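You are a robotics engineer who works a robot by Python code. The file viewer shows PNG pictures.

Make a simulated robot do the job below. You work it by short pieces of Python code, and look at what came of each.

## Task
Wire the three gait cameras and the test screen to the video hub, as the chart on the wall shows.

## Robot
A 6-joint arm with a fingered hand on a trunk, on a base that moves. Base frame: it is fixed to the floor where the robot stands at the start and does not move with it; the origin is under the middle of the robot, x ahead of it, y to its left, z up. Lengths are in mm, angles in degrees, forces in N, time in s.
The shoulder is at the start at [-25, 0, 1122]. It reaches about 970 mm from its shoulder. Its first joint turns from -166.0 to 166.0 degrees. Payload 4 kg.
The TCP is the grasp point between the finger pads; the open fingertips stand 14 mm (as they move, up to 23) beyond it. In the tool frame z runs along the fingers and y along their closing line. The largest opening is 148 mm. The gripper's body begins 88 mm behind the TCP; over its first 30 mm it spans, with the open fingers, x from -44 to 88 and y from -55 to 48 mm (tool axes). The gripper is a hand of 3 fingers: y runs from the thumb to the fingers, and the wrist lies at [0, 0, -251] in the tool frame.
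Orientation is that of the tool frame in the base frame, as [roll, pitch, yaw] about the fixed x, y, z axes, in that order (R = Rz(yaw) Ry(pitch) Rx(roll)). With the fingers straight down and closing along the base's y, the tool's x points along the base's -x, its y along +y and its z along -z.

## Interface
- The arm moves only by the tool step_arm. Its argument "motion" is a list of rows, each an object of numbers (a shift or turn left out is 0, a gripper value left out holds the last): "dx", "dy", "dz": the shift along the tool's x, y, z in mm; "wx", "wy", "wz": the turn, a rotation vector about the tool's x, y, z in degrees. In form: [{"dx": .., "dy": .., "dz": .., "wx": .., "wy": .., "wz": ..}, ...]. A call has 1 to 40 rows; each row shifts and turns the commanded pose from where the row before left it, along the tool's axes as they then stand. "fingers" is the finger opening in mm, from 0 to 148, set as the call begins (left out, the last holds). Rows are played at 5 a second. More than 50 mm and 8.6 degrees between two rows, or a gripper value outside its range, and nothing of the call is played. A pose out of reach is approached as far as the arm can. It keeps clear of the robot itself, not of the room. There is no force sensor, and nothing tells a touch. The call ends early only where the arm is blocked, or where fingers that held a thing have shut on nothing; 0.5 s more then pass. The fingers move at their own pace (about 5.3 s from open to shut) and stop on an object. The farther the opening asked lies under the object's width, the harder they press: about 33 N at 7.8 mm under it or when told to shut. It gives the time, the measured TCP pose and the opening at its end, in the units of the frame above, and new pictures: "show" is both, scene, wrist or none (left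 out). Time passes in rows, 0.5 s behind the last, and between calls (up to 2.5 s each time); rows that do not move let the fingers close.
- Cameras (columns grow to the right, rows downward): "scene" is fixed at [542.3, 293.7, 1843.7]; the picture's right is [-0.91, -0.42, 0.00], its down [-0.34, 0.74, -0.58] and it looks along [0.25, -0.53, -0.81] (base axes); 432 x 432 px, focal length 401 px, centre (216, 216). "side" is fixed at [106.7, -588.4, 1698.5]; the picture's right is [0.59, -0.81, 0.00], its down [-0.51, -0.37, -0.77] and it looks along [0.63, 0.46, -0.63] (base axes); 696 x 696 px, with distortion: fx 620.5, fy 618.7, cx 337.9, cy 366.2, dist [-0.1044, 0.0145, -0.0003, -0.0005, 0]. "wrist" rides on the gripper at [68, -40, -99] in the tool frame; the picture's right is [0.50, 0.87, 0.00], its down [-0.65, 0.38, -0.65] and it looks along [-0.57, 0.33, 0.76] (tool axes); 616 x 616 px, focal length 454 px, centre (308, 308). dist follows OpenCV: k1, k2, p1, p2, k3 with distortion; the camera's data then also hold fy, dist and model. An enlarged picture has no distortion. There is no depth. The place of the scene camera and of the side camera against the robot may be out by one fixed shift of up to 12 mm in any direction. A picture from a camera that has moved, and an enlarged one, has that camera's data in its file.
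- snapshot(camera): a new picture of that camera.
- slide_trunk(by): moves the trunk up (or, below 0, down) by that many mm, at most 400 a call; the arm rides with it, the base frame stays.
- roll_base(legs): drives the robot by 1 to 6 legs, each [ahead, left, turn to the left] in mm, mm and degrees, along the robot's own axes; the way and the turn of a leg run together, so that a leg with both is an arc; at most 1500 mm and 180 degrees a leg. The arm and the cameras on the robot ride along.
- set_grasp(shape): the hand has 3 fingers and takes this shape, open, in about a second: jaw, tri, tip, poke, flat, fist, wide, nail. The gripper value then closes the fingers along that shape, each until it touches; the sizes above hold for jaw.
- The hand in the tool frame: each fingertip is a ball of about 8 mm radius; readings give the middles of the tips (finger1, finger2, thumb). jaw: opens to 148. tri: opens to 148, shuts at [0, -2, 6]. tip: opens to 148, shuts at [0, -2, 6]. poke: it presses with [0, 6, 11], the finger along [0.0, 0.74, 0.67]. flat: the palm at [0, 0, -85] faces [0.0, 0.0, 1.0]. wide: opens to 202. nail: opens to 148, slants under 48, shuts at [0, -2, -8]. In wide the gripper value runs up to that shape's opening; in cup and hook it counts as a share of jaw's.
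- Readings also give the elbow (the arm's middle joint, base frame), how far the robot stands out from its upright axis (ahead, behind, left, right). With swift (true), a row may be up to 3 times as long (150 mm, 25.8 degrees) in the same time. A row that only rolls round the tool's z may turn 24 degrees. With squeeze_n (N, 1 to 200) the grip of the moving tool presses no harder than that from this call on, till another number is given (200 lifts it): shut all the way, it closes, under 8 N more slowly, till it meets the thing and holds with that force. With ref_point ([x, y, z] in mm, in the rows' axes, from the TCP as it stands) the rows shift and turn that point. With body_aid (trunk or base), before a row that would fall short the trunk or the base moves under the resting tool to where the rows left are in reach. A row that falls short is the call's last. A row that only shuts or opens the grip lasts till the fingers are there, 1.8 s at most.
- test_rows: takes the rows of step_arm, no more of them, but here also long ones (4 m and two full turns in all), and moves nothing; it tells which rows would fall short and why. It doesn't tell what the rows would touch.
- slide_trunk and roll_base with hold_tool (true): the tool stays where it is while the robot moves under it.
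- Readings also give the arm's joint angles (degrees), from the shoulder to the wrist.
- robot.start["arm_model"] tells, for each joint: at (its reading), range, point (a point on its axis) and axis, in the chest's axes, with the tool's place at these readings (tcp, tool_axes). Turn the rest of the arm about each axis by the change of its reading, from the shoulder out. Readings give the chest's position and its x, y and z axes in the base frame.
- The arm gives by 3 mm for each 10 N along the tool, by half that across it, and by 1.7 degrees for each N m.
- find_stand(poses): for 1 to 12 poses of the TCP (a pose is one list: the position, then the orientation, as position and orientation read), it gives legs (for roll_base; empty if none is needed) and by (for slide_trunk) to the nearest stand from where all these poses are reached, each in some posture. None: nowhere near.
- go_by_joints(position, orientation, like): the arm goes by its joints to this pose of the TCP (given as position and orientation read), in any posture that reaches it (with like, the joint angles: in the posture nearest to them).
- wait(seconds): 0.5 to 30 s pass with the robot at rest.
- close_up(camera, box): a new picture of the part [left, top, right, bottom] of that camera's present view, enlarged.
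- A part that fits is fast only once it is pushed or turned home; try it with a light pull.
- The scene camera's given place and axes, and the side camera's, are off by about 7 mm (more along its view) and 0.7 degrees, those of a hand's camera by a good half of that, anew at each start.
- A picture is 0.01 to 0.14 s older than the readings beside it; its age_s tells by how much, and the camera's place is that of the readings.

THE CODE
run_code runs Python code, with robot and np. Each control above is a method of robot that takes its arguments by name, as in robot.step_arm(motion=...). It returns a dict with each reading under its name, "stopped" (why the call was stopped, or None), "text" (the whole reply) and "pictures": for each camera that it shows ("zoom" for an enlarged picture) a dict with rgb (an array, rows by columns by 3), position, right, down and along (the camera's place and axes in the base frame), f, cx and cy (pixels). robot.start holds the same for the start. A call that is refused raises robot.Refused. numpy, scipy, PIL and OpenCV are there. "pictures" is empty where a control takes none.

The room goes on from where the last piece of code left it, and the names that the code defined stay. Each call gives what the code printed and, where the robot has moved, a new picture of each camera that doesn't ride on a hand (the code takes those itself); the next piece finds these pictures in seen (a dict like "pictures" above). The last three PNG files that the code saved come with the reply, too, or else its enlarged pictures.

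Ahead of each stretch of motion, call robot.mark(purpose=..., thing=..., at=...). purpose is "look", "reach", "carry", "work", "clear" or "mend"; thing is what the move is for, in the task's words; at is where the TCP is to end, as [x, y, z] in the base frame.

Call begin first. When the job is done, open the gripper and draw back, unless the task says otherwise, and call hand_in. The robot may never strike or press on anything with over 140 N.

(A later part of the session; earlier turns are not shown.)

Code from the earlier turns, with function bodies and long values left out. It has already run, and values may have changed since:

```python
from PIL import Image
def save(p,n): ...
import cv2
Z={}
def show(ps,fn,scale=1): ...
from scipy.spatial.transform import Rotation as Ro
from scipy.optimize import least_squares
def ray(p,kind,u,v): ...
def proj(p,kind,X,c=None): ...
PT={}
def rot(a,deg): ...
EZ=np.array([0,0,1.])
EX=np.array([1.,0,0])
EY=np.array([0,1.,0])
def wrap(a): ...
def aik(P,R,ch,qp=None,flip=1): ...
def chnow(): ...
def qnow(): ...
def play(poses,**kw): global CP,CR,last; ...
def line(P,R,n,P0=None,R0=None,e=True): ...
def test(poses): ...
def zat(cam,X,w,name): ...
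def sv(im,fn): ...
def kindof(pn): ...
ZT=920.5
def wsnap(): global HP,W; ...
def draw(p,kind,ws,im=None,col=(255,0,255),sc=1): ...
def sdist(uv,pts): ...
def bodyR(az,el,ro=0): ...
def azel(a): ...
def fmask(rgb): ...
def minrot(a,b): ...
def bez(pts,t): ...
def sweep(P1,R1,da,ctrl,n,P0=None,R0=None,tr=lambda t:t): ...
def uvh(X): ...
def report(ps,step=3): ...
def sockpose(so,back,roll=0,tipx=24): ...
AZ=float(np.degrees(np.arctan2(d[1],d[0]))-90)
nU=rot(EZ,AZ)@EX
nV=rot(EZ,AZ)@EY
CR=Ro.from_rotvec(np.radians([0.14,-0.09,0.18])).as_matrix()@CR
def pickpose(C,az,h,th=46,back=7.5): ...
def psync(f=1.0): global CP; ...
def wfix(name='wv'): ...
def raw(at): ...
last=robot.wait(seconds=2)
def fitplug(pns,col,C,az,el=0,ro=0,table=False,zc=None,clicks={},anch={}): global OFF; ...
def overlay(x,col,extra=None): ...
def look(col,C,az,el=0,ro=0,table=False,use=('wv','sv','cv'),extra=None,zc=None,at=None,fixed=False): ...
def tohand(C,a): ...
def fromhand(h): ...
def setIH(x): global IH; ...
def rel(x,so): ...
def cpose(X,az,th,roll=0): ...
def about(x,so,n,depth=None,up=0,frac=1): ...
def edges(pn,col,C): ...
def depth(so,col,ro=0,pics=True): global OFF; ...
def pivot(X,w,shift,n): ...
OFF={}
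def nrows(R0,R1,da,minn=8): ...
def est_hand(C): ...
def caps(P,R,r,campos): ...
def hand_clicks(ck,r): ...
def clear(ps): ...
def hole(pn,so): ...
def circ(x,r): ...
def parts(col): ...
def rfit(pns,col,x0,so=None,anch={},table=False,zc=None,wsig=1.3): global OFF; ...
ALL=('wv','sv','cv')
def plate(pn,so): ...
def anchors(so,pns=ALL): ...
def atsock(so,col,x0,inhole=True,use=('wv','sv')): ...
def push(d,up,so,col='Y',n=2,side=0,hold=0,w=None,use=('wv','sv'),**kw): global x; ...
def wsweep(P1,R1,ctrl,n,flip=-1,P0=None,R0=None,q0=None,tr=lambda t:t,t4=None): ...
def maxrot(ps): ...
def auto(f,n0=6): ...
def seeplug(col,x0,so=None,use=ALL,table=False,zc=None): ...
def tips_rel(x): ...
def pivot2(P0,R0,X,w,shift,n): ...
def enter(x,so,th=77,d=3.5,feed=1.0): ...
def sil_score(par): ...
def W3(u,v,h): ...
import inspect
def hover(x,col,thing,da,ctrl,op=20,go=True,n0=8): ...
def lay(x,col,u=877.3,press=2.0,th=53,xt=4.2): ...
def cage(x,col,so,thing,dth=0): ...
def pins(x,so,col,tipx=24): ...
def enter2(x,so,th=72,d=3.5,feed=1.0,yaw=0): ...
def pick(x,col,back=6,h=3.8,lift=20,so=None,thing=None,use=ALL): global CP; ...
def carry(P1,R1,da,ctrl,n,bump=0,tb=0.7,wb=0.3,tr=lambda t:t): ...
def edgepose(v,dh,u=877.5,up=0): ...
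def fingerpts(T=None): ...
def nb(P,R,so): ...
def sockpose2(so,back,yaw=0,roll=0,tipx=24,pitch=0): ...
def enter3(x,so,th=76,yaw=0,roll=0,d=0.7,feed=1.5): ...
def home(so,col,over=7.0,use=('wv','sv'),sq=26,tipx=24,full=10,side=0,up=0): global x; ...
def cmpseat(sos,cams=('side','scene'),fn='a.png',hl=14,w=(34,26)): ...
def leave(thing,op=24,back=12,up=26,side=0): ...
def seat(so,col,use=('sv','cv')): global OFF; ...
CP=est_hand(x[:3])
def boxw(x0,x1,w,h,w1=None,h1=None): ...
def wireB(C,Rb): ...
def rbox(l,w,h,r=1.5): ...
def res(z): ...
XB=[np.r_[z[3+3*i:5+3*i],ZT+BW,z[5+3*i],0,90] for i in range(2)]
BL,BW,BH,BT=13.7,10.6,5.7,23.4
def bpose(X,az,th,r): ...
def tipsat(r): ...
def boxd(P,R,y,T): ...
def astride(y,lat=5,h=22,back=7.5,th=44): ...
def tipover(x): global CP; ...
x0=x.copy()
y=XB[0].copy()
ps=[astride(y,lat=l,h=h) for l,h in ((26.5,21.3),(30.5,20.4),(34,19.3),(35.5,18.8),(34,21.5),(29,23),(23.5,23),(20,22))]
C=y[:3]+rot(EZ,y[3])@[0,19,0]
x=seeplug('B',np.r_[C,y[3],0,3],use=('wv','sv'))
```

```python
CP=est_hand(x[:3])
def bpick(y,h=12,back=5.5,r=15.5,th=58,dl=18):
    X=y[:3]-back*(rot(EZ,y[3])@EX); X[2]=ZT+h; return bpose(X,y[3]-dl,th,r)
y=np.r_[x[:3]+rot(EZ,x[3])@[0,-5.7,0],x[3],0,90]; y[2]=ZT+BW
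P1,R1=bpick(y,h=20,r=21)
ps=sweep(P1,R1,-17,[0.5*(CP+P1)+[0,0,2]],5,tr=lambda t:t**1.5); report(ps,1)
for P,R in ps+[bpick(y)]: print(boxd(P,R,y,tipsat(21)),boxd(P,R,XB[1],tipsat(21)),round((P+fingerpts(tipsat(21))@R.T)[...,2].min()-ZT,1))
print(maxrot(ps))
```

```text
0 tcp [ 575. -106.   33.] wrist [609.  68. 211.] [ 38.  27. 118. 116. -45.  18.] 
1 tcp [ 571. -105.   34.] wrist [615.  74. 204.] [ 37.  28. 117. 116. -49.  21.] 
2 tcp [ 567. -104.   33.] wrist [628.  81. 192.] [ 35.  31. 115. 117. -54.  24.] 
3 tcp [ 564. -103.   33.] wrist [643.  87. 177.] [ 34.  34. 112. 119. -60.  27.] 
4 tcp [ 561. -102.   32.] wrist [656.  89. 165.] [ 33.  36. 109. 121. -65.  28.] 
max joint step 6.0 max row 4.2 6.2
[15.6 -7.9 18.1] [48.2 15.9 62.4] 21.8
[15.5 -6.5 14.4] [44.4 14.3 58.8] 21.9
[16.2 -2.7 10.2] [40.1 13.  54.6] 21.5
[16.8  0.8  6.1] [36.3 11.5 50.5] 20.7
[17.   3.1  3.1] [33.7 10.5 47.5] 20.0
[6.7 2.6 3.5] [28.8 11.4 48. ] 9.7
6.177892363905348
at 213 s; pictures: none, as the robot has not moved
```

```python
robot.mark(purpose='mend',thing='blue lead plug',at=[float(v) for v in bpick(y)[0]])
play(ps,fingers=26); wsnap()
x=seeplug('B',y,use=('wv','sv'),table=True,zc=ZT+BW); tips_rel(x); print(uvh(x[:3]))
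```

```text
t 214.0 stopped None pos [ 486.1 -293.9  953.5] err [-2.   1.4  0.9] [ 0.06 -0.04  0.13] gap 25.7 
 tips [[18.4, 10.6, 5.9], [-18.2, 9.8, 5.7], [-0.2, -20.9, 6.3]] q [ 33.4  35.8 109.4 120.6 -64.9  28.3] chest [215.2, 112.9, 1126.3]
cam-derived err [ 0.43  1.4  -0.26] [ 0.16 -0.03  0.09]
rfit [ 486.51 -298.76  931.06 -118.64    0.06   92.49] wrist off [-2.1 -1.2] cost -447.5
tips in plug frame [[11.6, 36.6, 3.8], [-10.3, 10.0, 16.2], [1.7, 8.4, -17.3]]
tips (visual hand pose) [[9.9, 37.6, 6.2], [-12.1, 11.0, 18.5], [-0.1, 9.4, -15.0]]
[ 561.05599556 -105.68030047   10.55868804]
at 214 s; pictures: scene, side, a.png, b.png, c.png
```

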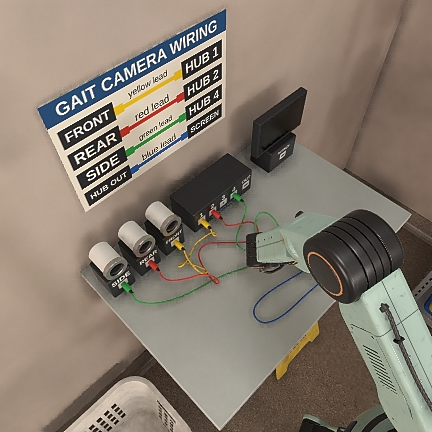

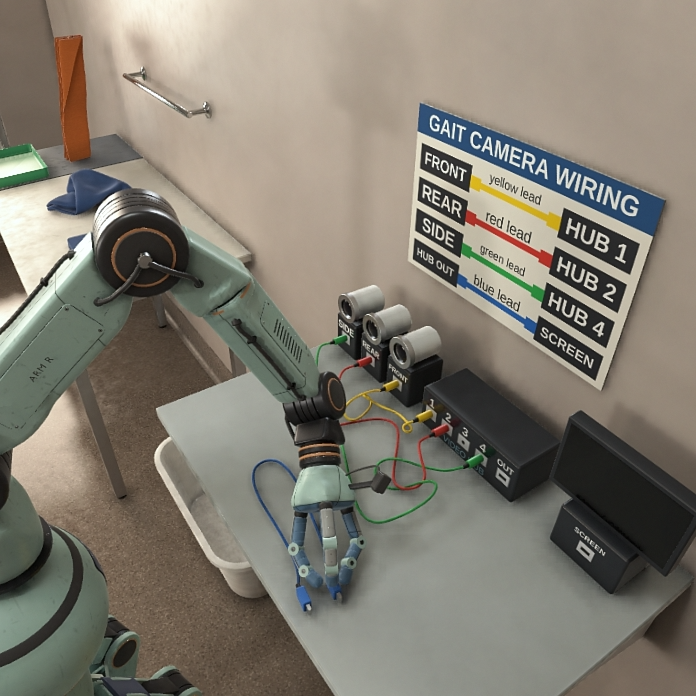

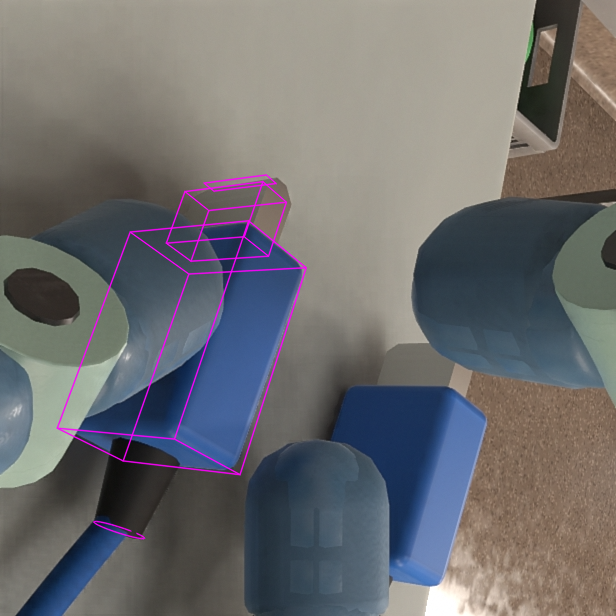

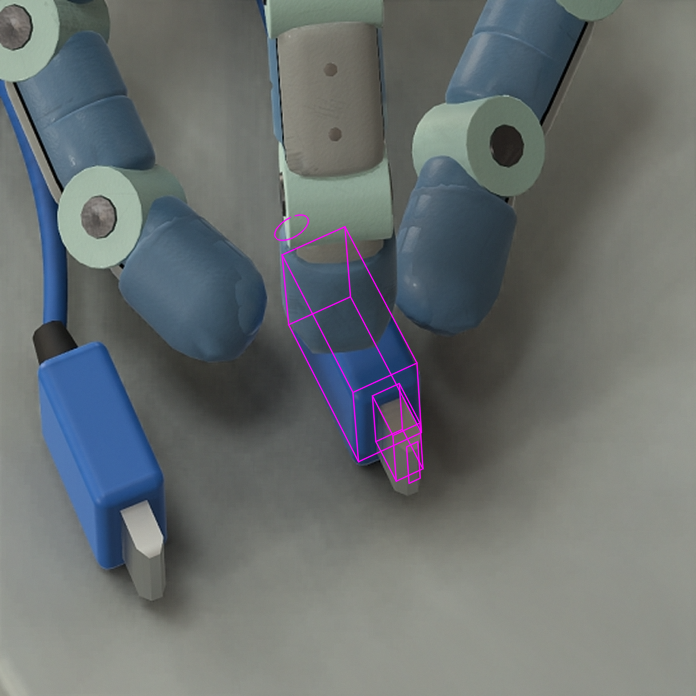

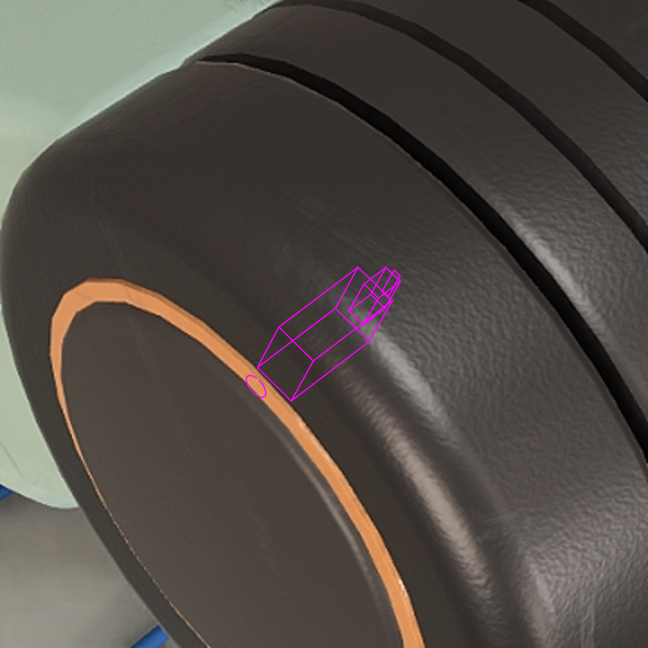

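```python
src=inspect.getsource(rfit)
src=src.replace("            front=(o-x[:3])@Rb[:,0]<-hl\n","            front=(o-x[:3])@Rb[:,0]<-hl\n            if col=='B' and (o-x[:3])@Rb[:,0]>hl:\n                qb=(x[:3]+BLADE@Rb.T-o)@Rc; al,ar=spans(f*qb[:,:2]/qb[:,2:]+c0+off,ys); il2,ir2=np.maximum(bl,al),np.minimum(br,ar)\n                tot+=(-integ(cs[0],rows,il2,ir2)+integ(cs[2],rows,al,ar))/2/ppm**2\n")
src=src.replace("for c in (cb,cc)]","for c in (cb,cc,(0.8*cm).astype(np.float32))]")
BLADE=np.vstack(boxw(BL,BT-2,7,2.4)[:2]+boxw(BT-2,BT,7,2.4,5.6,1.0)[1:2])
exec(src)
x=seeplug('B',x,use=('wv','sv'),table=True,zc=ZT+BW); tips_rel(x); print(uvh(x[:3]))
```

```text
rfit [ 485.28 -300.42  931.04 -118.6     0.04   91.25] wrist off [-2.8  0.6] cost -477.6
tips in plug frame [[9.6, 36.5, 4.4], [-12.4, 9.7, 16.1], [-0.4, 8.8, -17.4]]
tips (visual hand pose) [[9.6, 38.0, 6.5], [-12.3, 11.1, 18.2], [-0.3, 10.3, -15.3]]
[ 560.49811504 -107.66896573   10.5352091 ]
at 214 s; pictures: a.png, b.png, c.png
```

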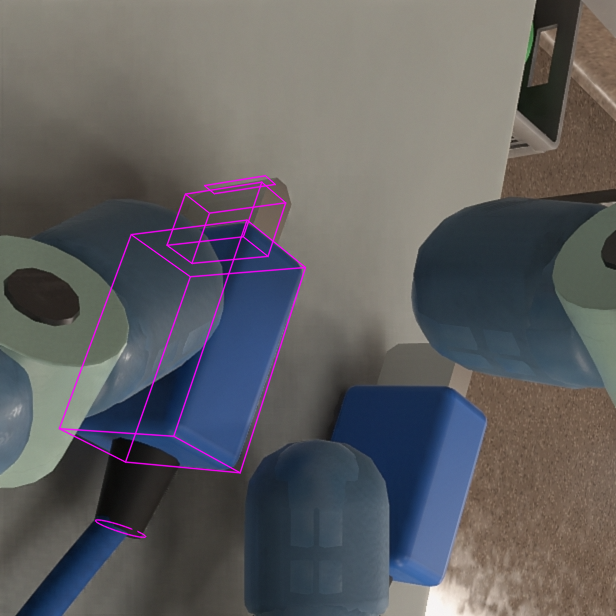

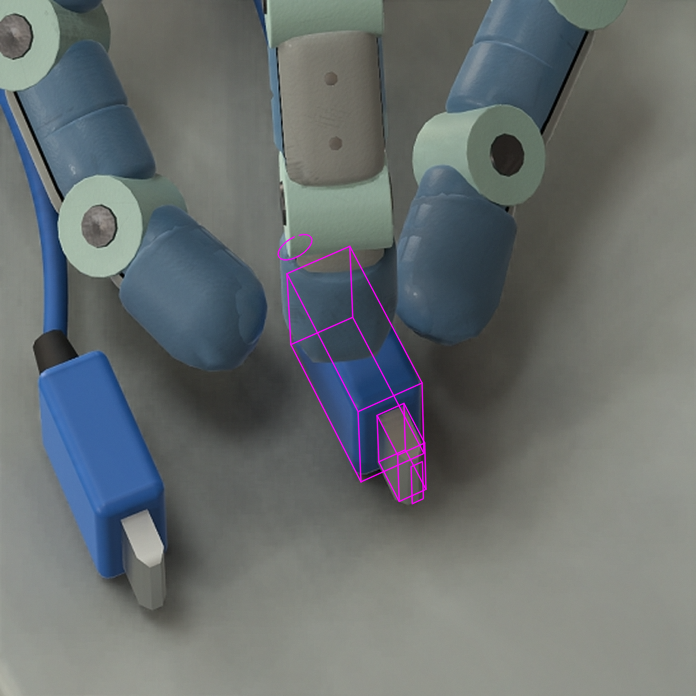

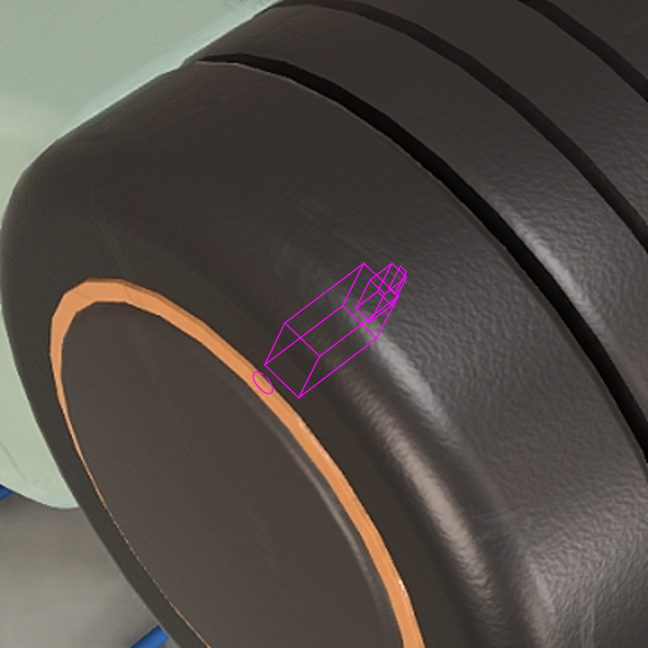

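```python
def pickB(x,so,use=('wv','sv'),dz=-0.5,sq=6,**kw):
    global CP
    CP=est_hand(x[:3])+[0,0,dz]; P,R=bpick(x,**kw)
    play(line(P,R,3)); w1=wfix('w1')
    play([(CP,CR)]*2,fingers=11,squeeze_n=sq); w2=wfix('w2_')
    robot.mark(purpose='carry',thing='blue lead plug',at=[float(v) for v in PT[so]-30*nU])
    play(line(CP+[0,0,22],CR,3)); wsnap()
    x=seeplug('B',np.r_[x[:3]+[0,0,22],x[3]-3,-3,90],use=use); tips_rel(x)
    show([w1,w2,np.array(Image.open('a.png'))],'a.png',0.8); return x
x[3]=-119.3
x=pickB(x,'OUT')
```

```text
t 214.9 stopped None pos [ 489.5 -295.   940.8] err [ 0.8 -0.  -1.5] [ 0.06 -0.04 -0.4 ] gap 25.7 
 tips [[18.4, 10.6, 5.9], [-18.2, 9.8, 5.7], [-0.2, -20.9, 6.3]] q [ 33.2  37.7 108.2 120.8 -64.9  29.1] chest [215.4, 112.8, 1126.3]
t 216.2 stopped None pos [ 489.4 -294.9  941.1] err [ 0.7  0.1 -1.2] [ 0.06 -0.04 -0.4 ] gap 14.9 
 tips [[9.1, 4.7, 3.4], [-12.4, 6.8, 5.5], [0.3, -13.7, 5.2]] q [ 33.2  37.7 108.3 120.8 -64.8  29.1] chest [215.3, 112.9, 1126.3]
t 217.4 stopped None pos [ 489.6 -296.2  963.1] err [ 0.9 -1.2 -1.2] [ 0.06 -0.04 -0.4 ] gap 14.0 
 tips [[9.6, 4.5, 4.6], [-13.4, 7.3, 5.9], [0.3, -13.7, 5.2]] q [ 33.6  35.  108.6 121.5 -65.9  26.7] chest [215.3, 112.8, 1126.3]
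cam-derived err [ 2.7  -1.15 -0.44] [ 0.1  -0.1  -0.31]
rfit [ 485.27 -299.77  951.54 -127.38   -1.26   91.37] wrist off [-0.3 -0.4] cost -424.3
tips in plug frame [[3.2, 19.3, 0.5], [-7.4, 3.0, 13.1], [-3.0, 4.0, -11.6]]
tips (visual hand pose) [[2.7, 18.2, -1.3], [-7.9, 1.9, 11.3], [-3.5, 2.9, -13.4]]
at 217 s; pictures: scene, side, b.png, c.png, a.png
```

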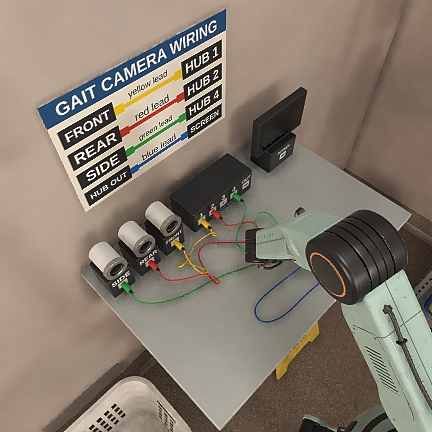

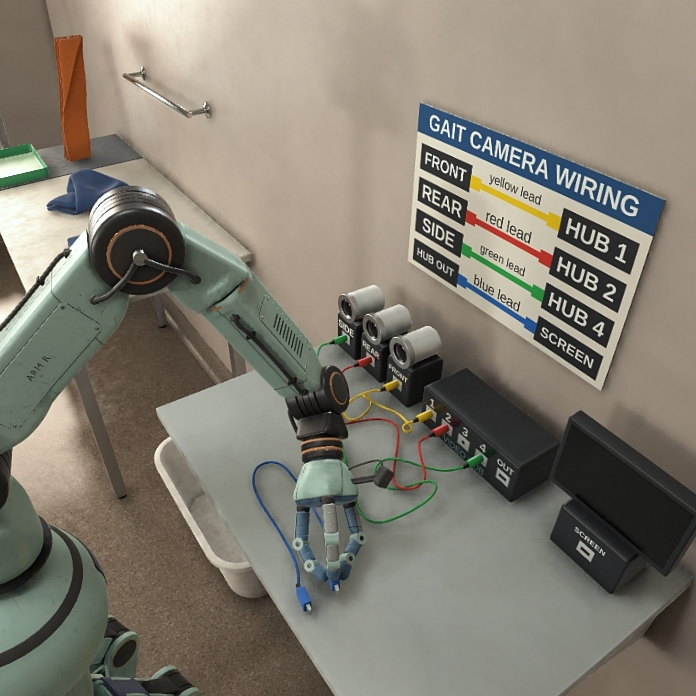

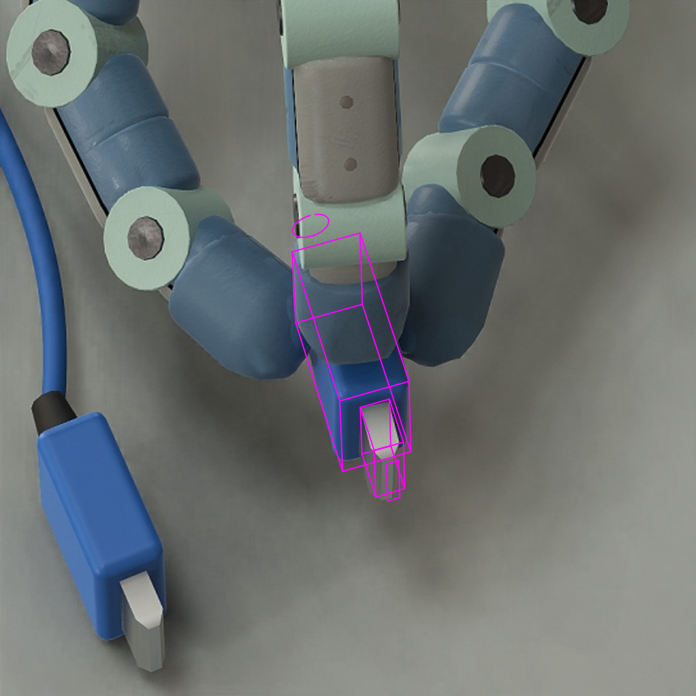

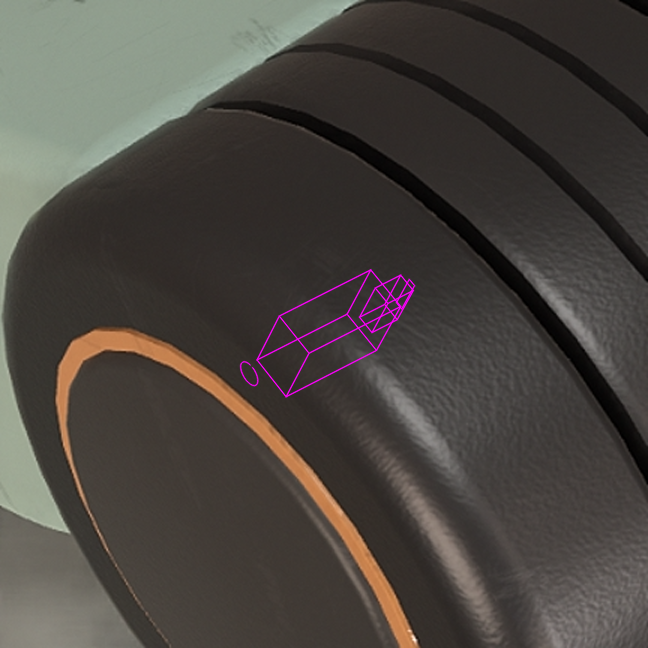

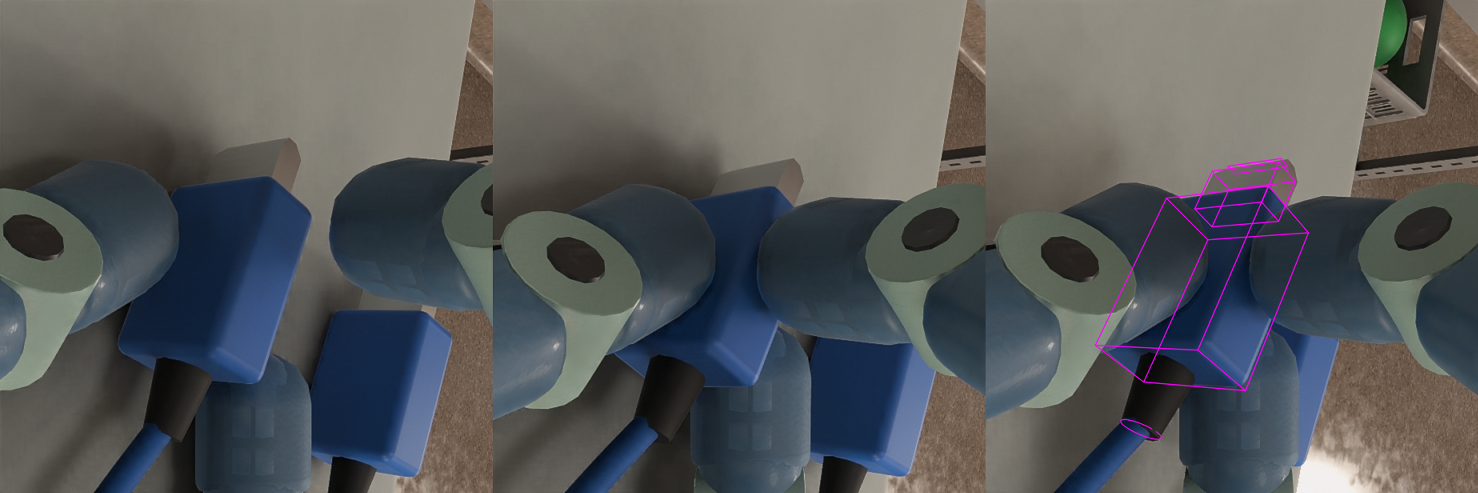

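```python
p=Z['sv']; Ph=est_hand(x[:3])
for nm,ang,pts in (('f2',150,[(146,238),(52,52)]),('thumb',-90,[(497,177),(588,3)])):
    er=CR@rot(EZ,ang)@EX; et=CR@rot(EZ,ang)@EY
    for u_,v_ in pts:
        o,d=ray(p,'side',u_,v_); s=np.sign((o-Ph)@et); X=o+d*((Ph+8.5*s*et-o)@et)/(d@et); print(nm,round((X-Ph)@er,1),round((X-Ph)@CR[:,2],1))
print('px/mm',p['f']/np.linalg.norm(o-Ph))
IHB=(CR.T@(x[:3]-Ph),CR.T@bodyR(*x[3:6])@rot(EX,180)); CP=Ph; IH=(IHB[0],IHB[1][:,0]); print(IHB)
def bsock(so,back,pitch=0,yaw=0,roll=0):
    Rb=bodyR(AZ+yaw,pitch,roll); R=Rb@IHB[1].T; return PT[so]-(BT+back)*Rb[:,0]-R@IHB[0],R
for pitch in (0,-5,-7):
    P1,R1=bsock('OUT',5,pitch); F=P1+fingerpts()@R1.T
    print(pitch,np.round(azel(R1[:,2])),'low',(F[...,2].min(1)-ZT).round(1),'cam',uvh(P1+R1@[72,-42,-104]).round(0),'wrist',uvh(P1-251*R1[:,2]).round(0),[aik(P1,R1,chnow(),flip=f).round(0) for f in (1,-1)],nb(P1,R1,'H4'))
zat('side',CP-150*CR[:,2],260,'t1'); save(Z['t1'],'a.png')
```

```text
f2 31.8 -8.8
f2 46.7 -39.6
thumb 24.7 -12.6
thumb 46.7 -38.9
px/mm 5.910048113999282
(array([-5.74797178, -2.77944438, 11.78370481]), array([[ 0.52185967, -0.73598869,  0.43125762],
       [ 0.10245975, -0.4478174 , -0.88823509],
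       [ 0.84685565,  0.50772062, -0.15828862]]))
0 [10. -9.] low [40.5 11.2 53.4] cam [ 786. -205.  127.] wrist [ 628. -246.   82.] [array([ 65.,  64.,  70., 100.,  78.,  18.]), array([  65.,   64.,   70.,  -80.,  -78., -162.])] (array([52.4, 39. , 39.1]), np.float64(2.2))
-5 [ 11. -13.] low [42.8 18.8 56.1] cam [ 794. -205.  134.] wrist [ 633. -246.  103.] [array([65., 62., 71., 96., 75., 23.]), array([  65.,   62.,   71.,  -84.,  -75., -157.])] (array([52.5, 38.6, 39.6]), np.float64(9.8))
-7 [ 11. -15.] low [43.7 21.9 57.2] cam [ 797. -205.  137.] wrist [ 635. -246.  112.] [array([64., 61., 70., 94., 74., 25.]), array([  64.,   61.,   70.,  -86.,  -74., -155.])] (array([52.5, 38.5, 39.9]), np.float64(12.9))
at 217 s; pictures: a.png
```

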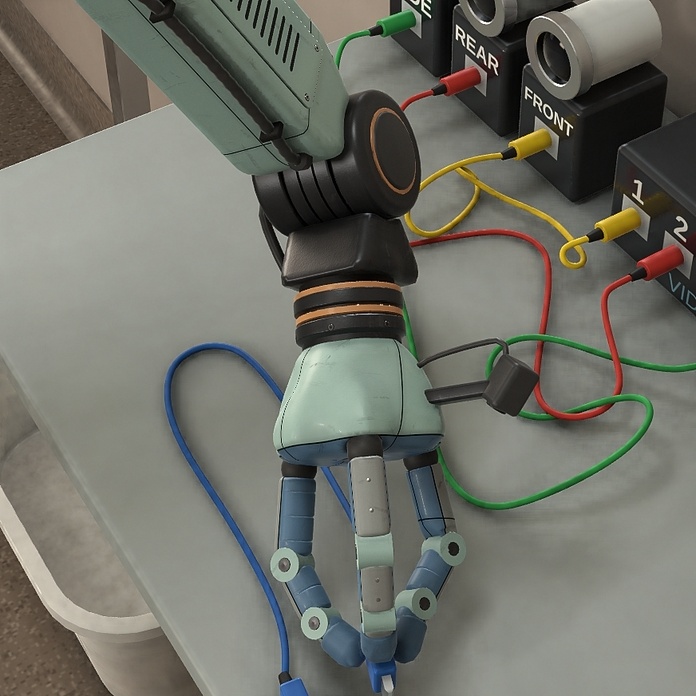

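```python
P1,R1=bsock('OUT',7,-5)
ps=auto(lambda n: wsweep(P1,R1,[W3(580,-185,105),W3(760,-150,95)],n,flip=1),18); report(ps); clear(ps)
def plugof(P,R):
    Rb=R@IHB[1]; az,el=azel(Rb[:,0]); M=bodyR(az,el,0).T@Rb; return np.r_[P+R@IHB[0],az,el,np.degrees(np.arctan2(M[2,1],M[1,1]))]
for P,R in ps[::2]+ps[-1:]: print(plugof(P,R)[3:].round(0),nb(P,R,'H4')[1],end=' | ')
print(len(ps)); test(ps)
```

```text
0 tcp [ 566. -109.   48.] wrist [647.  79. 194.] [ 35.  32. 111. 120. -61.  27.] 
3 tcp [ 586. -135.   69.] wrist [602.  36. 252.] [ 43.  23. 116. 117. -41.  26.] 
6 tcp [ 633. -151.   83.] wrist [561. -15. 282.] [ 52.  19. 118. 112. -15.  25.] 
9 tcp [ 702. -151.   85.] wrist [548. -79. 270.] [ 59.  23. 114. 107.  14.  24.] 
12 tcp [ 771. -139.   73.] wrist [ 566. -153.  217.] [ 64.  36. 102. 102.  42.  24.] 
15 tcp [ 821. -125.   55.] wrist [ 604. -217.  144.] [65. 52. 84. 98. 65. 23.] 
17 tcp [ 839. -118.   45.] wrist [ 631. -246.  103.] [65. 62. 71. 96. 75. 23.] 
max joint step 9.8 max row 24.4 8.3
clearance (24, 17, (31, 17, -10)) body (69, 17, (0, 0, -105))
[-126.   -4.  -86.] 29.3 | [-121.  -11.  -77.] 41.5 | [-112.  -18.  -66.] 53.0 | [-100.  -23.  -53.] 60.7 | [-84. -25. -40.] 62.8 | [-67. -25. -26.] 58.8 | [-51. -22. -14.] 48.1 | [-36. -16.  -5.] 34.0 | [-25.  -8.  -1.] 17.9 | [-21.  -5.   0.] 10.0 | 18
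every row is in reach
fingertips at the last pose, as now bent (base frame): [[747.0, -421.0, 965.0], [743.0, -401.0, 954.0], [748.0, -403.0, 978.0]]
at 217 s; pictures: scene, side
```

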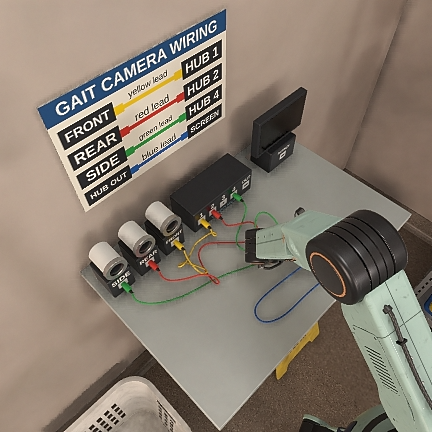

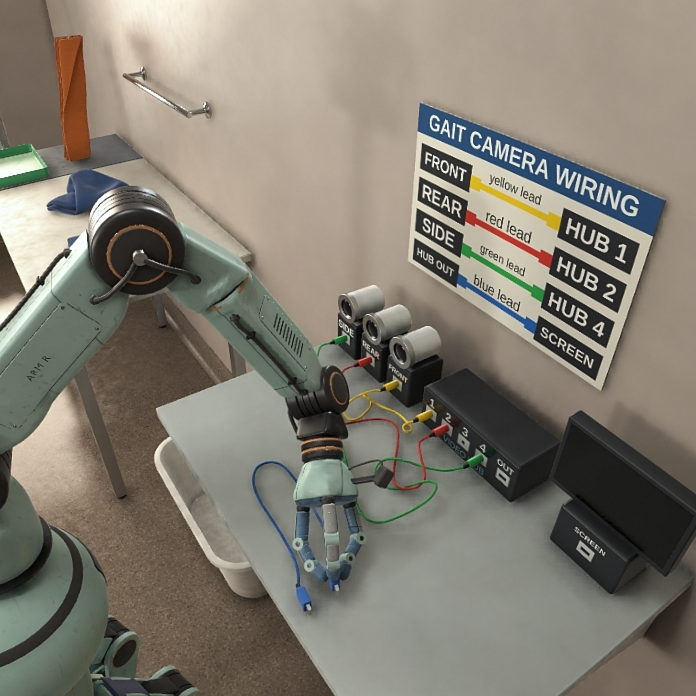

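```python
def rel(x,so):
    tx=BT if so in('OUT','SCR') else 24
    a=bodyR(*x[3:6])[:,0]; t=x[:3]+tx*a-PT[so]; print('tip rel socket (u,v,h)',np.array([t@nU,t@nV,t[2]]).round(2),'daz',round(wrap(x[3]-AZ),1),'el',round(x[4],1),'roll',round(x[5],1))
play(ps); wsnap(); x=atsock('OUT','B',plugof(CP,CR),inhole=False,use=ALL); tips_rel(x)
```

```text
t 221.5 stopped None pos [ 741.3 -408.1  966.2] err [-0.7  1.5  0.5] [0.16 0.12 0.11] gap 14.1 
 tips [[9.3, 4.7, 3.9], [-12.9, 7.8, 4.9], [0.3, -13.7, 5.2]] q [64.8 61.6 71.  95.8 75.2 22.7] chest [215.3, 112.8, 1126.3]
cam-derived err [-0.71 -0.01 -0.01] [-0.01  0.16  0.13]
rfit [ 749.59 -402.28  965.23  -22.07   -6.16   -2.24] wrist off [0. 0.] cost -750.6
tip rel socket (u,v,h) [-9.08 -2.45  2.08] daz -1.2 el -6.2 roll -2.2
tips in plug frame [[4.5, -16.3, -1.2], [-6.0, -0.6, -13.3], [-1.5, -1.4, 11.5]]
tips (visual hand pose) [[3.7, -15.7, -0.8], [-6.8, -0.0, -12.9], [-2.4, -0.8, 11.9]]
at 221 s; pictures: scene, side, a.png, b.png, c.png
```

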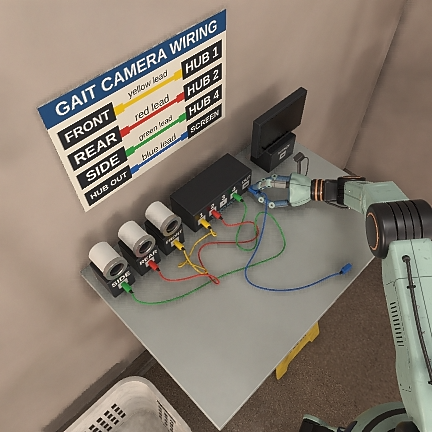

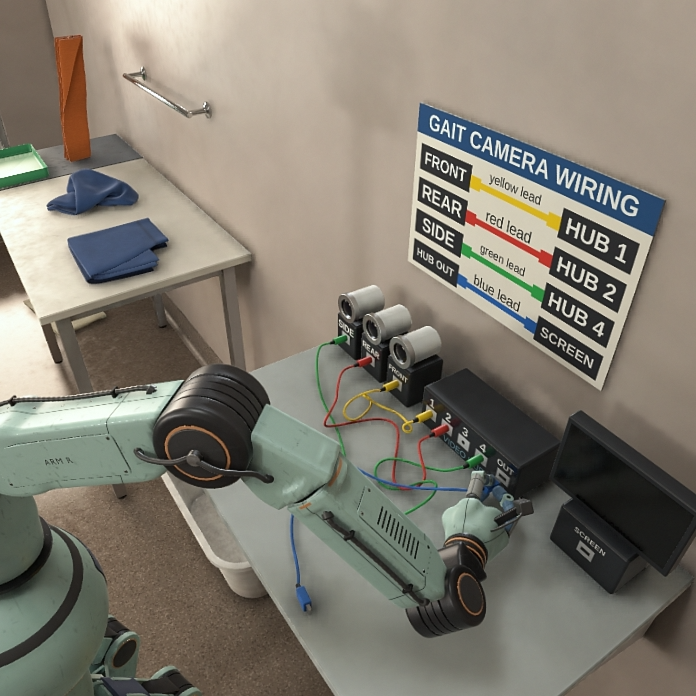

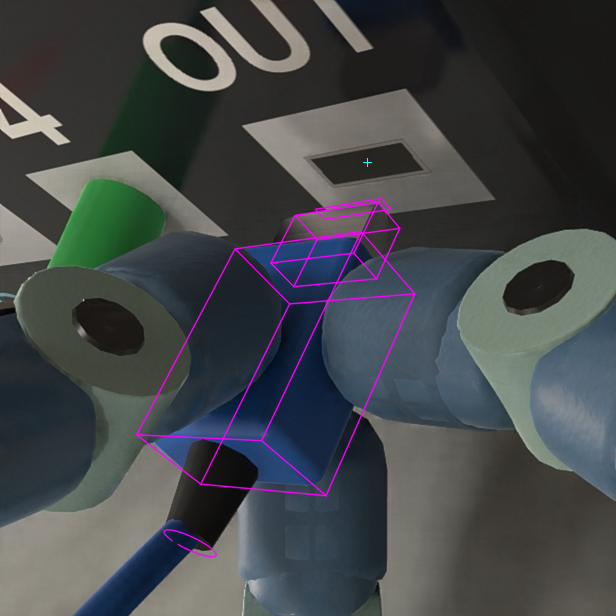

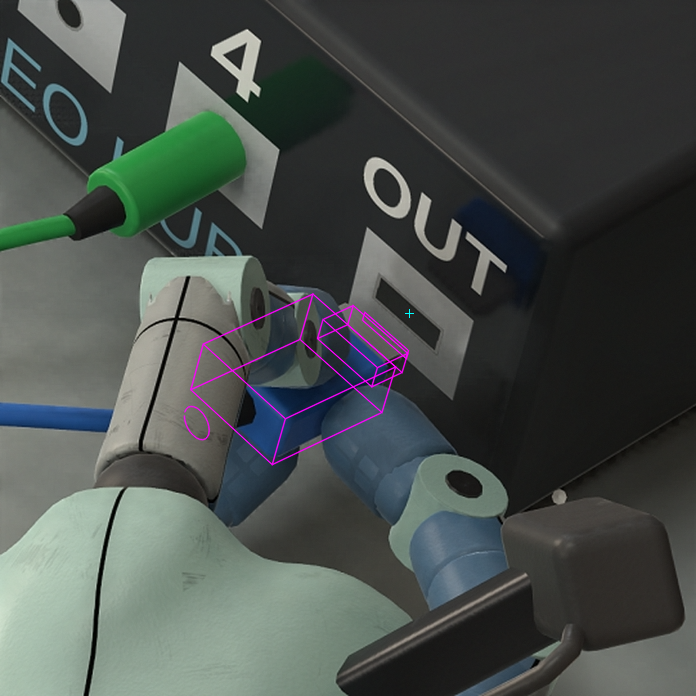

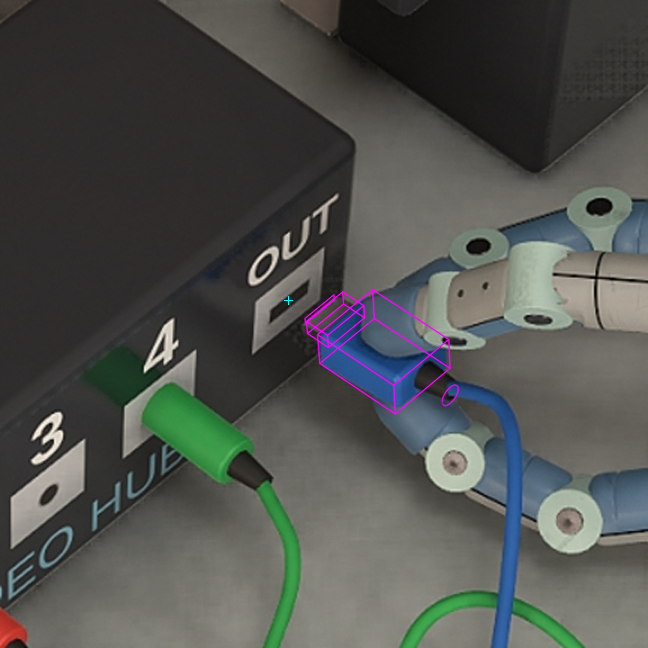

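```python
def blades(x,so):
    a=bodyR(*x[3:6])[:,0]; ims=[]
    for pn,w in (('wv',190),('sv',150),('cv',120)):
        k=kindof(pn); p=dict(Z[pn]); o=OFF.get(pn,[0,0]); p['cx']+=o[0]; p['cy']+=o[1]
        c=proj(p,k,0.6*(x[:3]+(BT-4)*a)+0.4*PT[so])[0]; l,t=(c-w/2).astype(int); s=500/w
        q=dict(p); q['rgb']=cv2.resize(p['rgb'][t:t+w,l:l+w],(500,500),interpolation=cv2.INTER_CUBIC); q['f']=p['f']*s; q['cx']=(p['cx']-l)*s; q['cy']=(p['cy']-t)*s
        q['rgb']=np.clip(q['rgb']*1.6,0,255).astype(np.uint8); Z['q'+pn]=q
        im=draw(q,k,wireB(x[:3],bodyR(*x[3:6]))); im=draw(q,k,[PT[so]+boxw(0,0,7.5,2.7)[0]@rot(EZ,AZ).T],col=(0,255,255),im=im)
        ims.append(np.vstack([q['rgb'],im]))
    sv(np.hstack(ims),'a.png')
blades(x,'OUT')
```

```text
at 221 s; pictures: a.png
```

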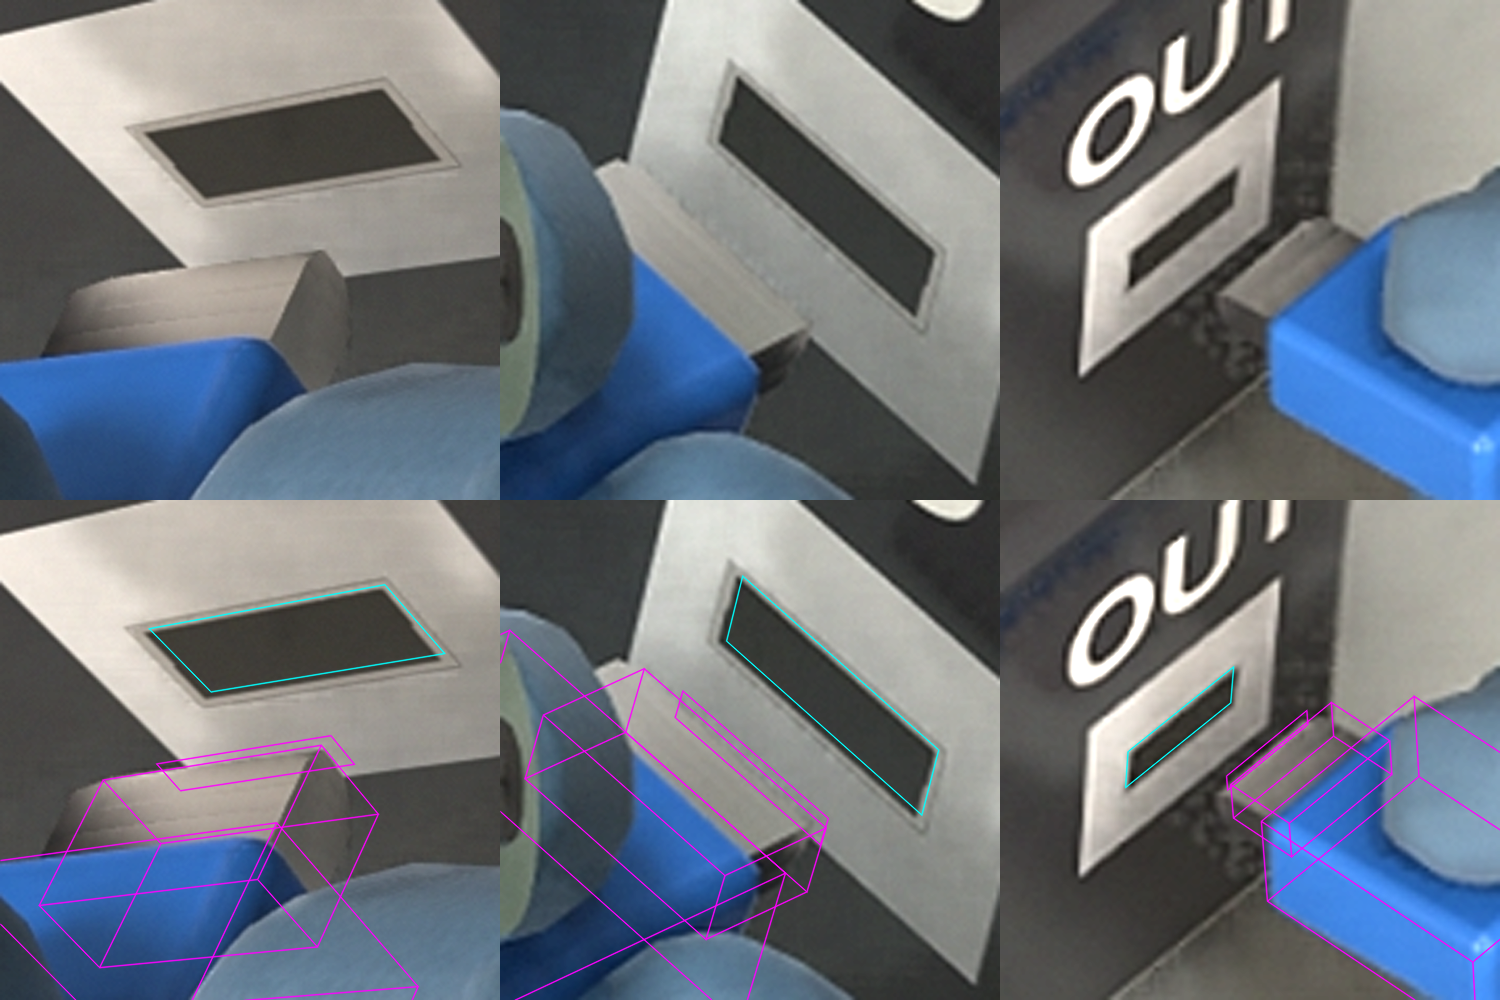

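```python
def bladepts(w,h,x0=None):
    t=np.radians(np.linspace(-90,90,7)); pr=np.vstack([[BL-3 if x0 is None else x0,-h],np.c_[BT-h+h*np.cos(t),h*np.sin(t)],[BL-3 if x0 is None else x0,h]])
    return [np.c_[pr[:,0],np.full(len(pr),s*w),pr[:,1]] for s in (1,-1)]
def fitblade(x,so,sil,slot,dims=None):
    off={}
    for pn in sil:
        off[pn]=np.mean(slot[pn],0)-proj(Z['q'+pn],kindof(pn),PT[so]+boxw(0,0,7.5,2.7)[0][:4]@rot(EZ,AZ).T).mean(0) if pn in slot else np.zeros(2)
    T0=x[:3]+BT*bodyR(*x[3:6])[:,0]
    def mk(z): Rb=bodyR(*(x[3:6]+z[3:6])); return T0+z[:3]-BT*Rb[:,0],Rb
    def res(z):
        C,Rb=mk(z); w,h=z[6:8] if dims is None else dims; B=C+np.vstack(bladepts(w,h))@Rb.T; r=[z[:3]/3,z[3:6]/1.5,(z[6:8]-[7,2.4])/0.5]
        for pn,pts in sil.items(): r.append(sdist(proj(Z['q'+pn],kindof(pn),B)+off[pn],np.array(pts,float))/3)
        return np.concatenate(r)
    s=least_squares(res,np.r_[np.zeros(6),7,2.4],diff_step=None,loss='soft_l1'); z=s.x; C,Rb=mk(z); y=np.r_[C,x[3:6]+z[3:6]]
    print('dims',z[6:].round(2),'rms',np.sqrt((s.fun[8:]**2).mean()).round(2),'sd',np.sqrt(np.diag(np.linalg.inv(s.jac.T@s.jac))).round(2)); rel(y,so); ims=[]
    for pn in ('wv','sv','cv'):
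        q=dict(Z['q'+pn]); o=off.get(pn,[0,0]); q['cx']+=o[0]; q['cy']+=o[1]; b=bladepts(*(z[6:8] if dims is None else dims),BL)
        ims.append(draw(q,kindof(pn),[C+k@Rb.T for k in b+[np.array([b[0][i],b[1][i]]) for i in (4,7)]+boxw(-BL,BL,BW,BH)]))
    sv(np.hstack(ims),'b.png'); return y
sil={'wv':[(42,357),(75,292),(97,281),(200,266),(322,250),(340,268),(348,285),(350,330),(335,380)],
     'sv':[(100,167),(118,160),(132,166),(307,328),(305,345),(285,378),(262,392)],
     'cv':[(220,293),(260,257),(302,222),(320,218),(360,240)]}
slot={'wv':[(143,133),(381,89),(440,160),(205,199)],'sv':[(237,76),(436,254),(418,316),(220,140)],'cv':[(130,254),(239,166),(235,204),(127,291)]}
xb=fitblade(x,'OUT',sil,slot)
```

```text
dims [6.7  2.92] rms 0.79 sd [0.19 0.13 0.23 1.21 1.45 1.32 0.13 0.17]
tip rel socket (u,v,h) [-9.11 -0.89  1.56] daz -0.5 el -6.5 roll -1.7
at 221 s; pictures: b.png
```

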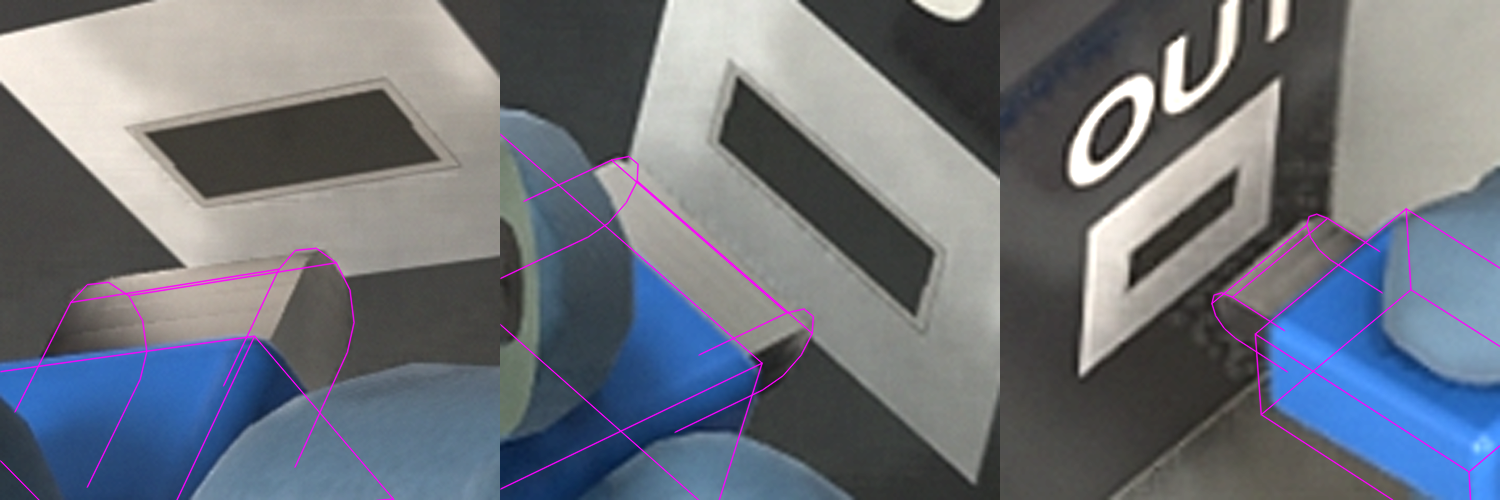

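```python
def bverts(d):
    w,h,c,w1,h1=d
    return dict(A=(BT-c,-w,h),B=(BT,-w1,h1),C=(BT,-w1,-h1),D=(BT-c,-w,-h),E=(BT-c,w,h),F=(BT,w1,h1),G=(BT-c,w,-h))
def fitcorners(x,so,clk,slot,dims=None):
    off={pn:np.mean(slot[pn],0)-proj(Z['q'+pn],kindof(pn),PT[so]+boxw(0,0,7.5,2.7)[0][:4]@rot(EZ,AZ).T).mean(0) for pn in slot}
    T0=x[:3]+BT*bodyR(*x[3:6])[:,0]; d0=np.array([7,2.4,2,6.6,1.2] if dims is None else dims)
    def mk(z): Rb=bodyR(*(x[3:6]+z[3:6])); return T0+z[:3]-BT*Rb[:,0],Rb
    def res(z):
        C,Rb=mk(z); V=bverts(d0+z[6:]); r=[z[:3]/3,z[3:6]/1.5,z[6:]/(0.7 if dims is None else 0.02)]
        for pn in clk:
            for k,uv in clk[pn].items(): r.append((proj(Z['q'+pn],kindof(pn),C+Rb@V[k])[0]+off.get(pn,0)-uv)/4)
        return np.concatenate(r)
    s=least_squares(res,np.zeros(11),loss='soft_l1'); z=s.x; C,Rb=mk(z); y=np.r_[C,x[3:6]+z[3:6]]; w,h,c,w1,h1=d0+z[6:]
    print('dims',(d0+z[6:]).round(2),'res',(s.fun[11:]*4).round(0)); rel(y,so); ims=[]
    for pn in ('wv','sv','cv'):
        q=dict(Z['q'+pn]); o=off.get(pn,[0,0]); q['cx']+=o[0]; q['cy']+=o[1]
        ims.append(draw(q,kindof(pn),[C+k@Rb.T for k in boxw(BL,BT-c,w,h)+boxw(BT-c,BT,w,h,w1,h1)+boxw(-BL,BL,BW,BH)]))
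    sv(np.hstack(ims),'b.png'); return y
clk={'wv':dict(A=(310,257),B=(322,250),C=(348,285),D=(350,330),E=(75,292),F=(97,281)),
     'sv':dict(A=(285,335),B=(307,328),C=(305,345),D=(285,378),E=(118,160)),
     'cv':dict(E=(222,295),A=(320,218),B=(302,222))}
xb=fitcorners(x,'OUT',clk,slot)
```

```text
dims [7.1  2.11 1.65 6.75 1.07] res [ -4.   9.   2.   4.  -1.  -1.   2.  -4.   1.   1.   9.  -1.  16. -11.   6.  -6.  -3.   4.  -4.  -1.  -1.  -6.   0.   3.   2.   1.   5.  -2.]
tip rel socket (u,v,h) [-9.31 -0.7   1.69] daz 0.1 el -6.1 roll 1.4
at 221 s; pictures: b.png
```

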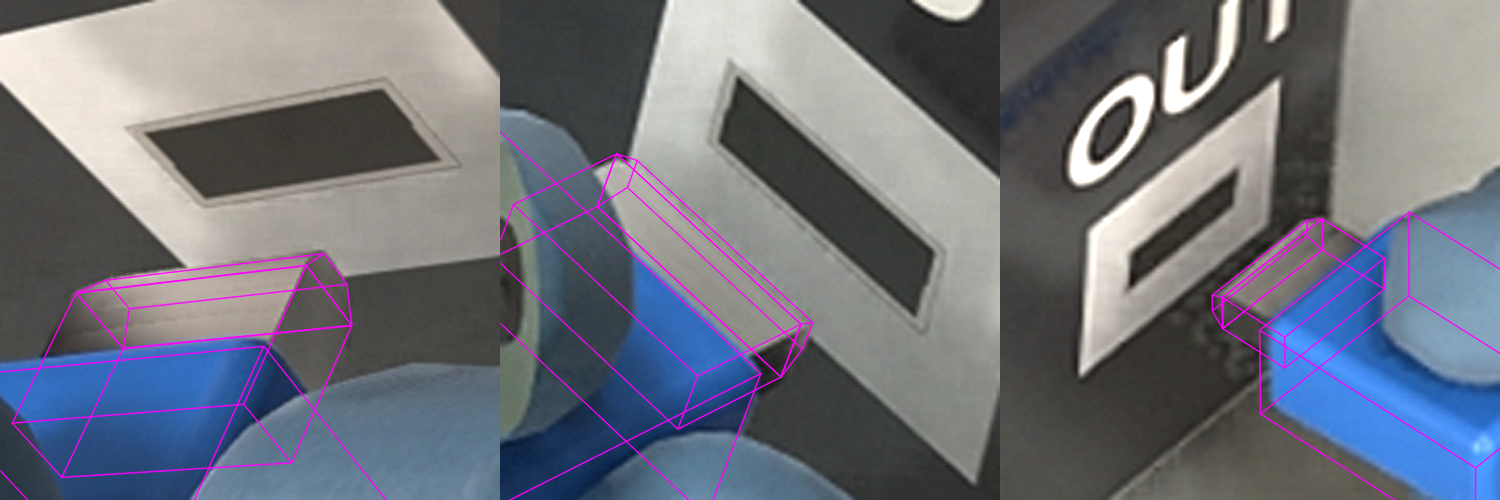

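```python
BW=10.2; BD=[7.1,2.15,1.65,6.75,1.07]
def wireB(C,Rb): return [C+w@Rb.T for w in boxw(-BL,BL,BW,BH)+boxw(BL,BT-BD[2],BD[0],BD[1])+boxw(BT-BD[2],BT,BD[0],BD[1],BD[3],BD[4])[1:2]+[circ(-BL-10,3.1)]]
def enterB(x,so,psi=18,d=3.0,feed=0.8,fixroll=True):
    a=bodyR(*x[3:6])[:,0]; B=x[:3]+(BT-1.5)*a
    Q=rot(EZ,wrap(AZ-x[3]))@(rot(a,-x[5]) if fixroll else np.eye(3)); w=Ro.from_matrix(Q).as_rotvec()
    D=PT[so]+(d-1.5)*nU-B; du=D@nU; lat=D-du*nU; ps=[]
    for f,uu in ((0.7,min(du-6.5,0.35*du)),(1,du-4.5),(1,du-2.2),(1,du)):
        Qt=Ro.from_rotvec(w*f).as_matrix(); ps.append((B+lat*f+uu*nU+Qt@(CP-B),Qt@CR))
    P0,R0=ps[-1]; X=P0+R0@np.array(last['fingertips'])[1:].mean(0); L=(B+D-X)@nU; dy=psi-wrap(azel(R0[:,2])[0]-AZ)
    return ps+pivot2(P0,R0,X,dy*EZ,feed*nU+[0,0,L*np.tan(np.radians(x[4]))],max(3,int(np.ceil(abs(dy)/4.5))))
xb[5]=0; xb[:3]-=0.1*nV; x=xb.copy()
robot.mark(purpose='work',thing='blue lead plug into HUB OUT',at=[float(v) for v in CP+19*nU+[0,0,-4]])
ps=enterB(x,'OUT'); report(ps,1); print([nb(*p,'H4') for p in ps[-1:]])
play(ps); wsnap()
x=atsock('OUT','B',np.r_[PT['OUT']-(BT-2.5)*nU,AZ,0,0],use=ALL); tips_rel(x); sv(np.array(Image.open('a.png')),'b.png'); blades(x,'OUT')
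```

```text
0 tcp [ 844. -117.   44.] wrist [ 635. -245.  102.] [64. 62. 70. 96. 75. 23.] 
1 tcp [ 847. -117.   43.] wrist [ 638. -244.  102.] [64. 62. 70. 96. 75. 23.] 
2 tcp [ 849. -117.   43.] wrist [ 641. -244.  102.] [64. 63. 69. 96. 74. 24.] 
3 tcp [ 852. -117.   43.] wrist [ 643. -244.  102.] [64. 63. 68. 96. 74. 24.] 
4 tcp [ 851. -117.   43.] wrist [ 634. -229.  101.] [ 63.  61.  74. 100.  72.  21.] 
5 tcp [ 851. -117.   42.] wrist [ 624. -208.  100.] [ 63.  58.  80. 107.  68.  17.] 
6 tcp [ 850. -117.   41.] wrist [ 618. -192.   99.] [ 62.  56.  84. 111.  66.  14.] 
max joint step 6.3 max row 4.5 5.4
[(array([53.2, 36.7, 38. ]), np.float64(5.6))]
t 223.3 stopped None pos [ 750.  -413.8  962.6] err [-2.9 -1.4  1.4] [ 0.1  -0.29 -0.27] gap 14.1 
 tips [[7.5, 4.3, 3.3], [-11.5, 6.9, 4.7], [0.3, -13.7, 5.2]] q [ 61.9  56.2  84.3 111.6  66.4  13.7] chest [215.5, 112.9, 1125.9]
cam-derived err [-1.51  0.55  0.73] [ 0.11 -0.21 -0.18]
rfit [ 760.18 -405.39  962.39  -18.06   -3.36    5.61] wrist off [0. 0.] cost -816.7
tip rel socket (u,v,h) [2.   0.05 0.37] daz 2.8 el -3.4 roll 5.6
tips in plug frame [[0.5, -16.6, -1.3], [-4.1, -2.1, -13.0], [1.0, -0.8, 10.2]]
tips (visual hand pose) [[-1.1, -16.4, -0.1], [-5.7, -1.8, -11.8], [-0.6, -0.6, 11.3]]
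at 223 s; pictures: scene, side, c.png, b.png, a.png
```

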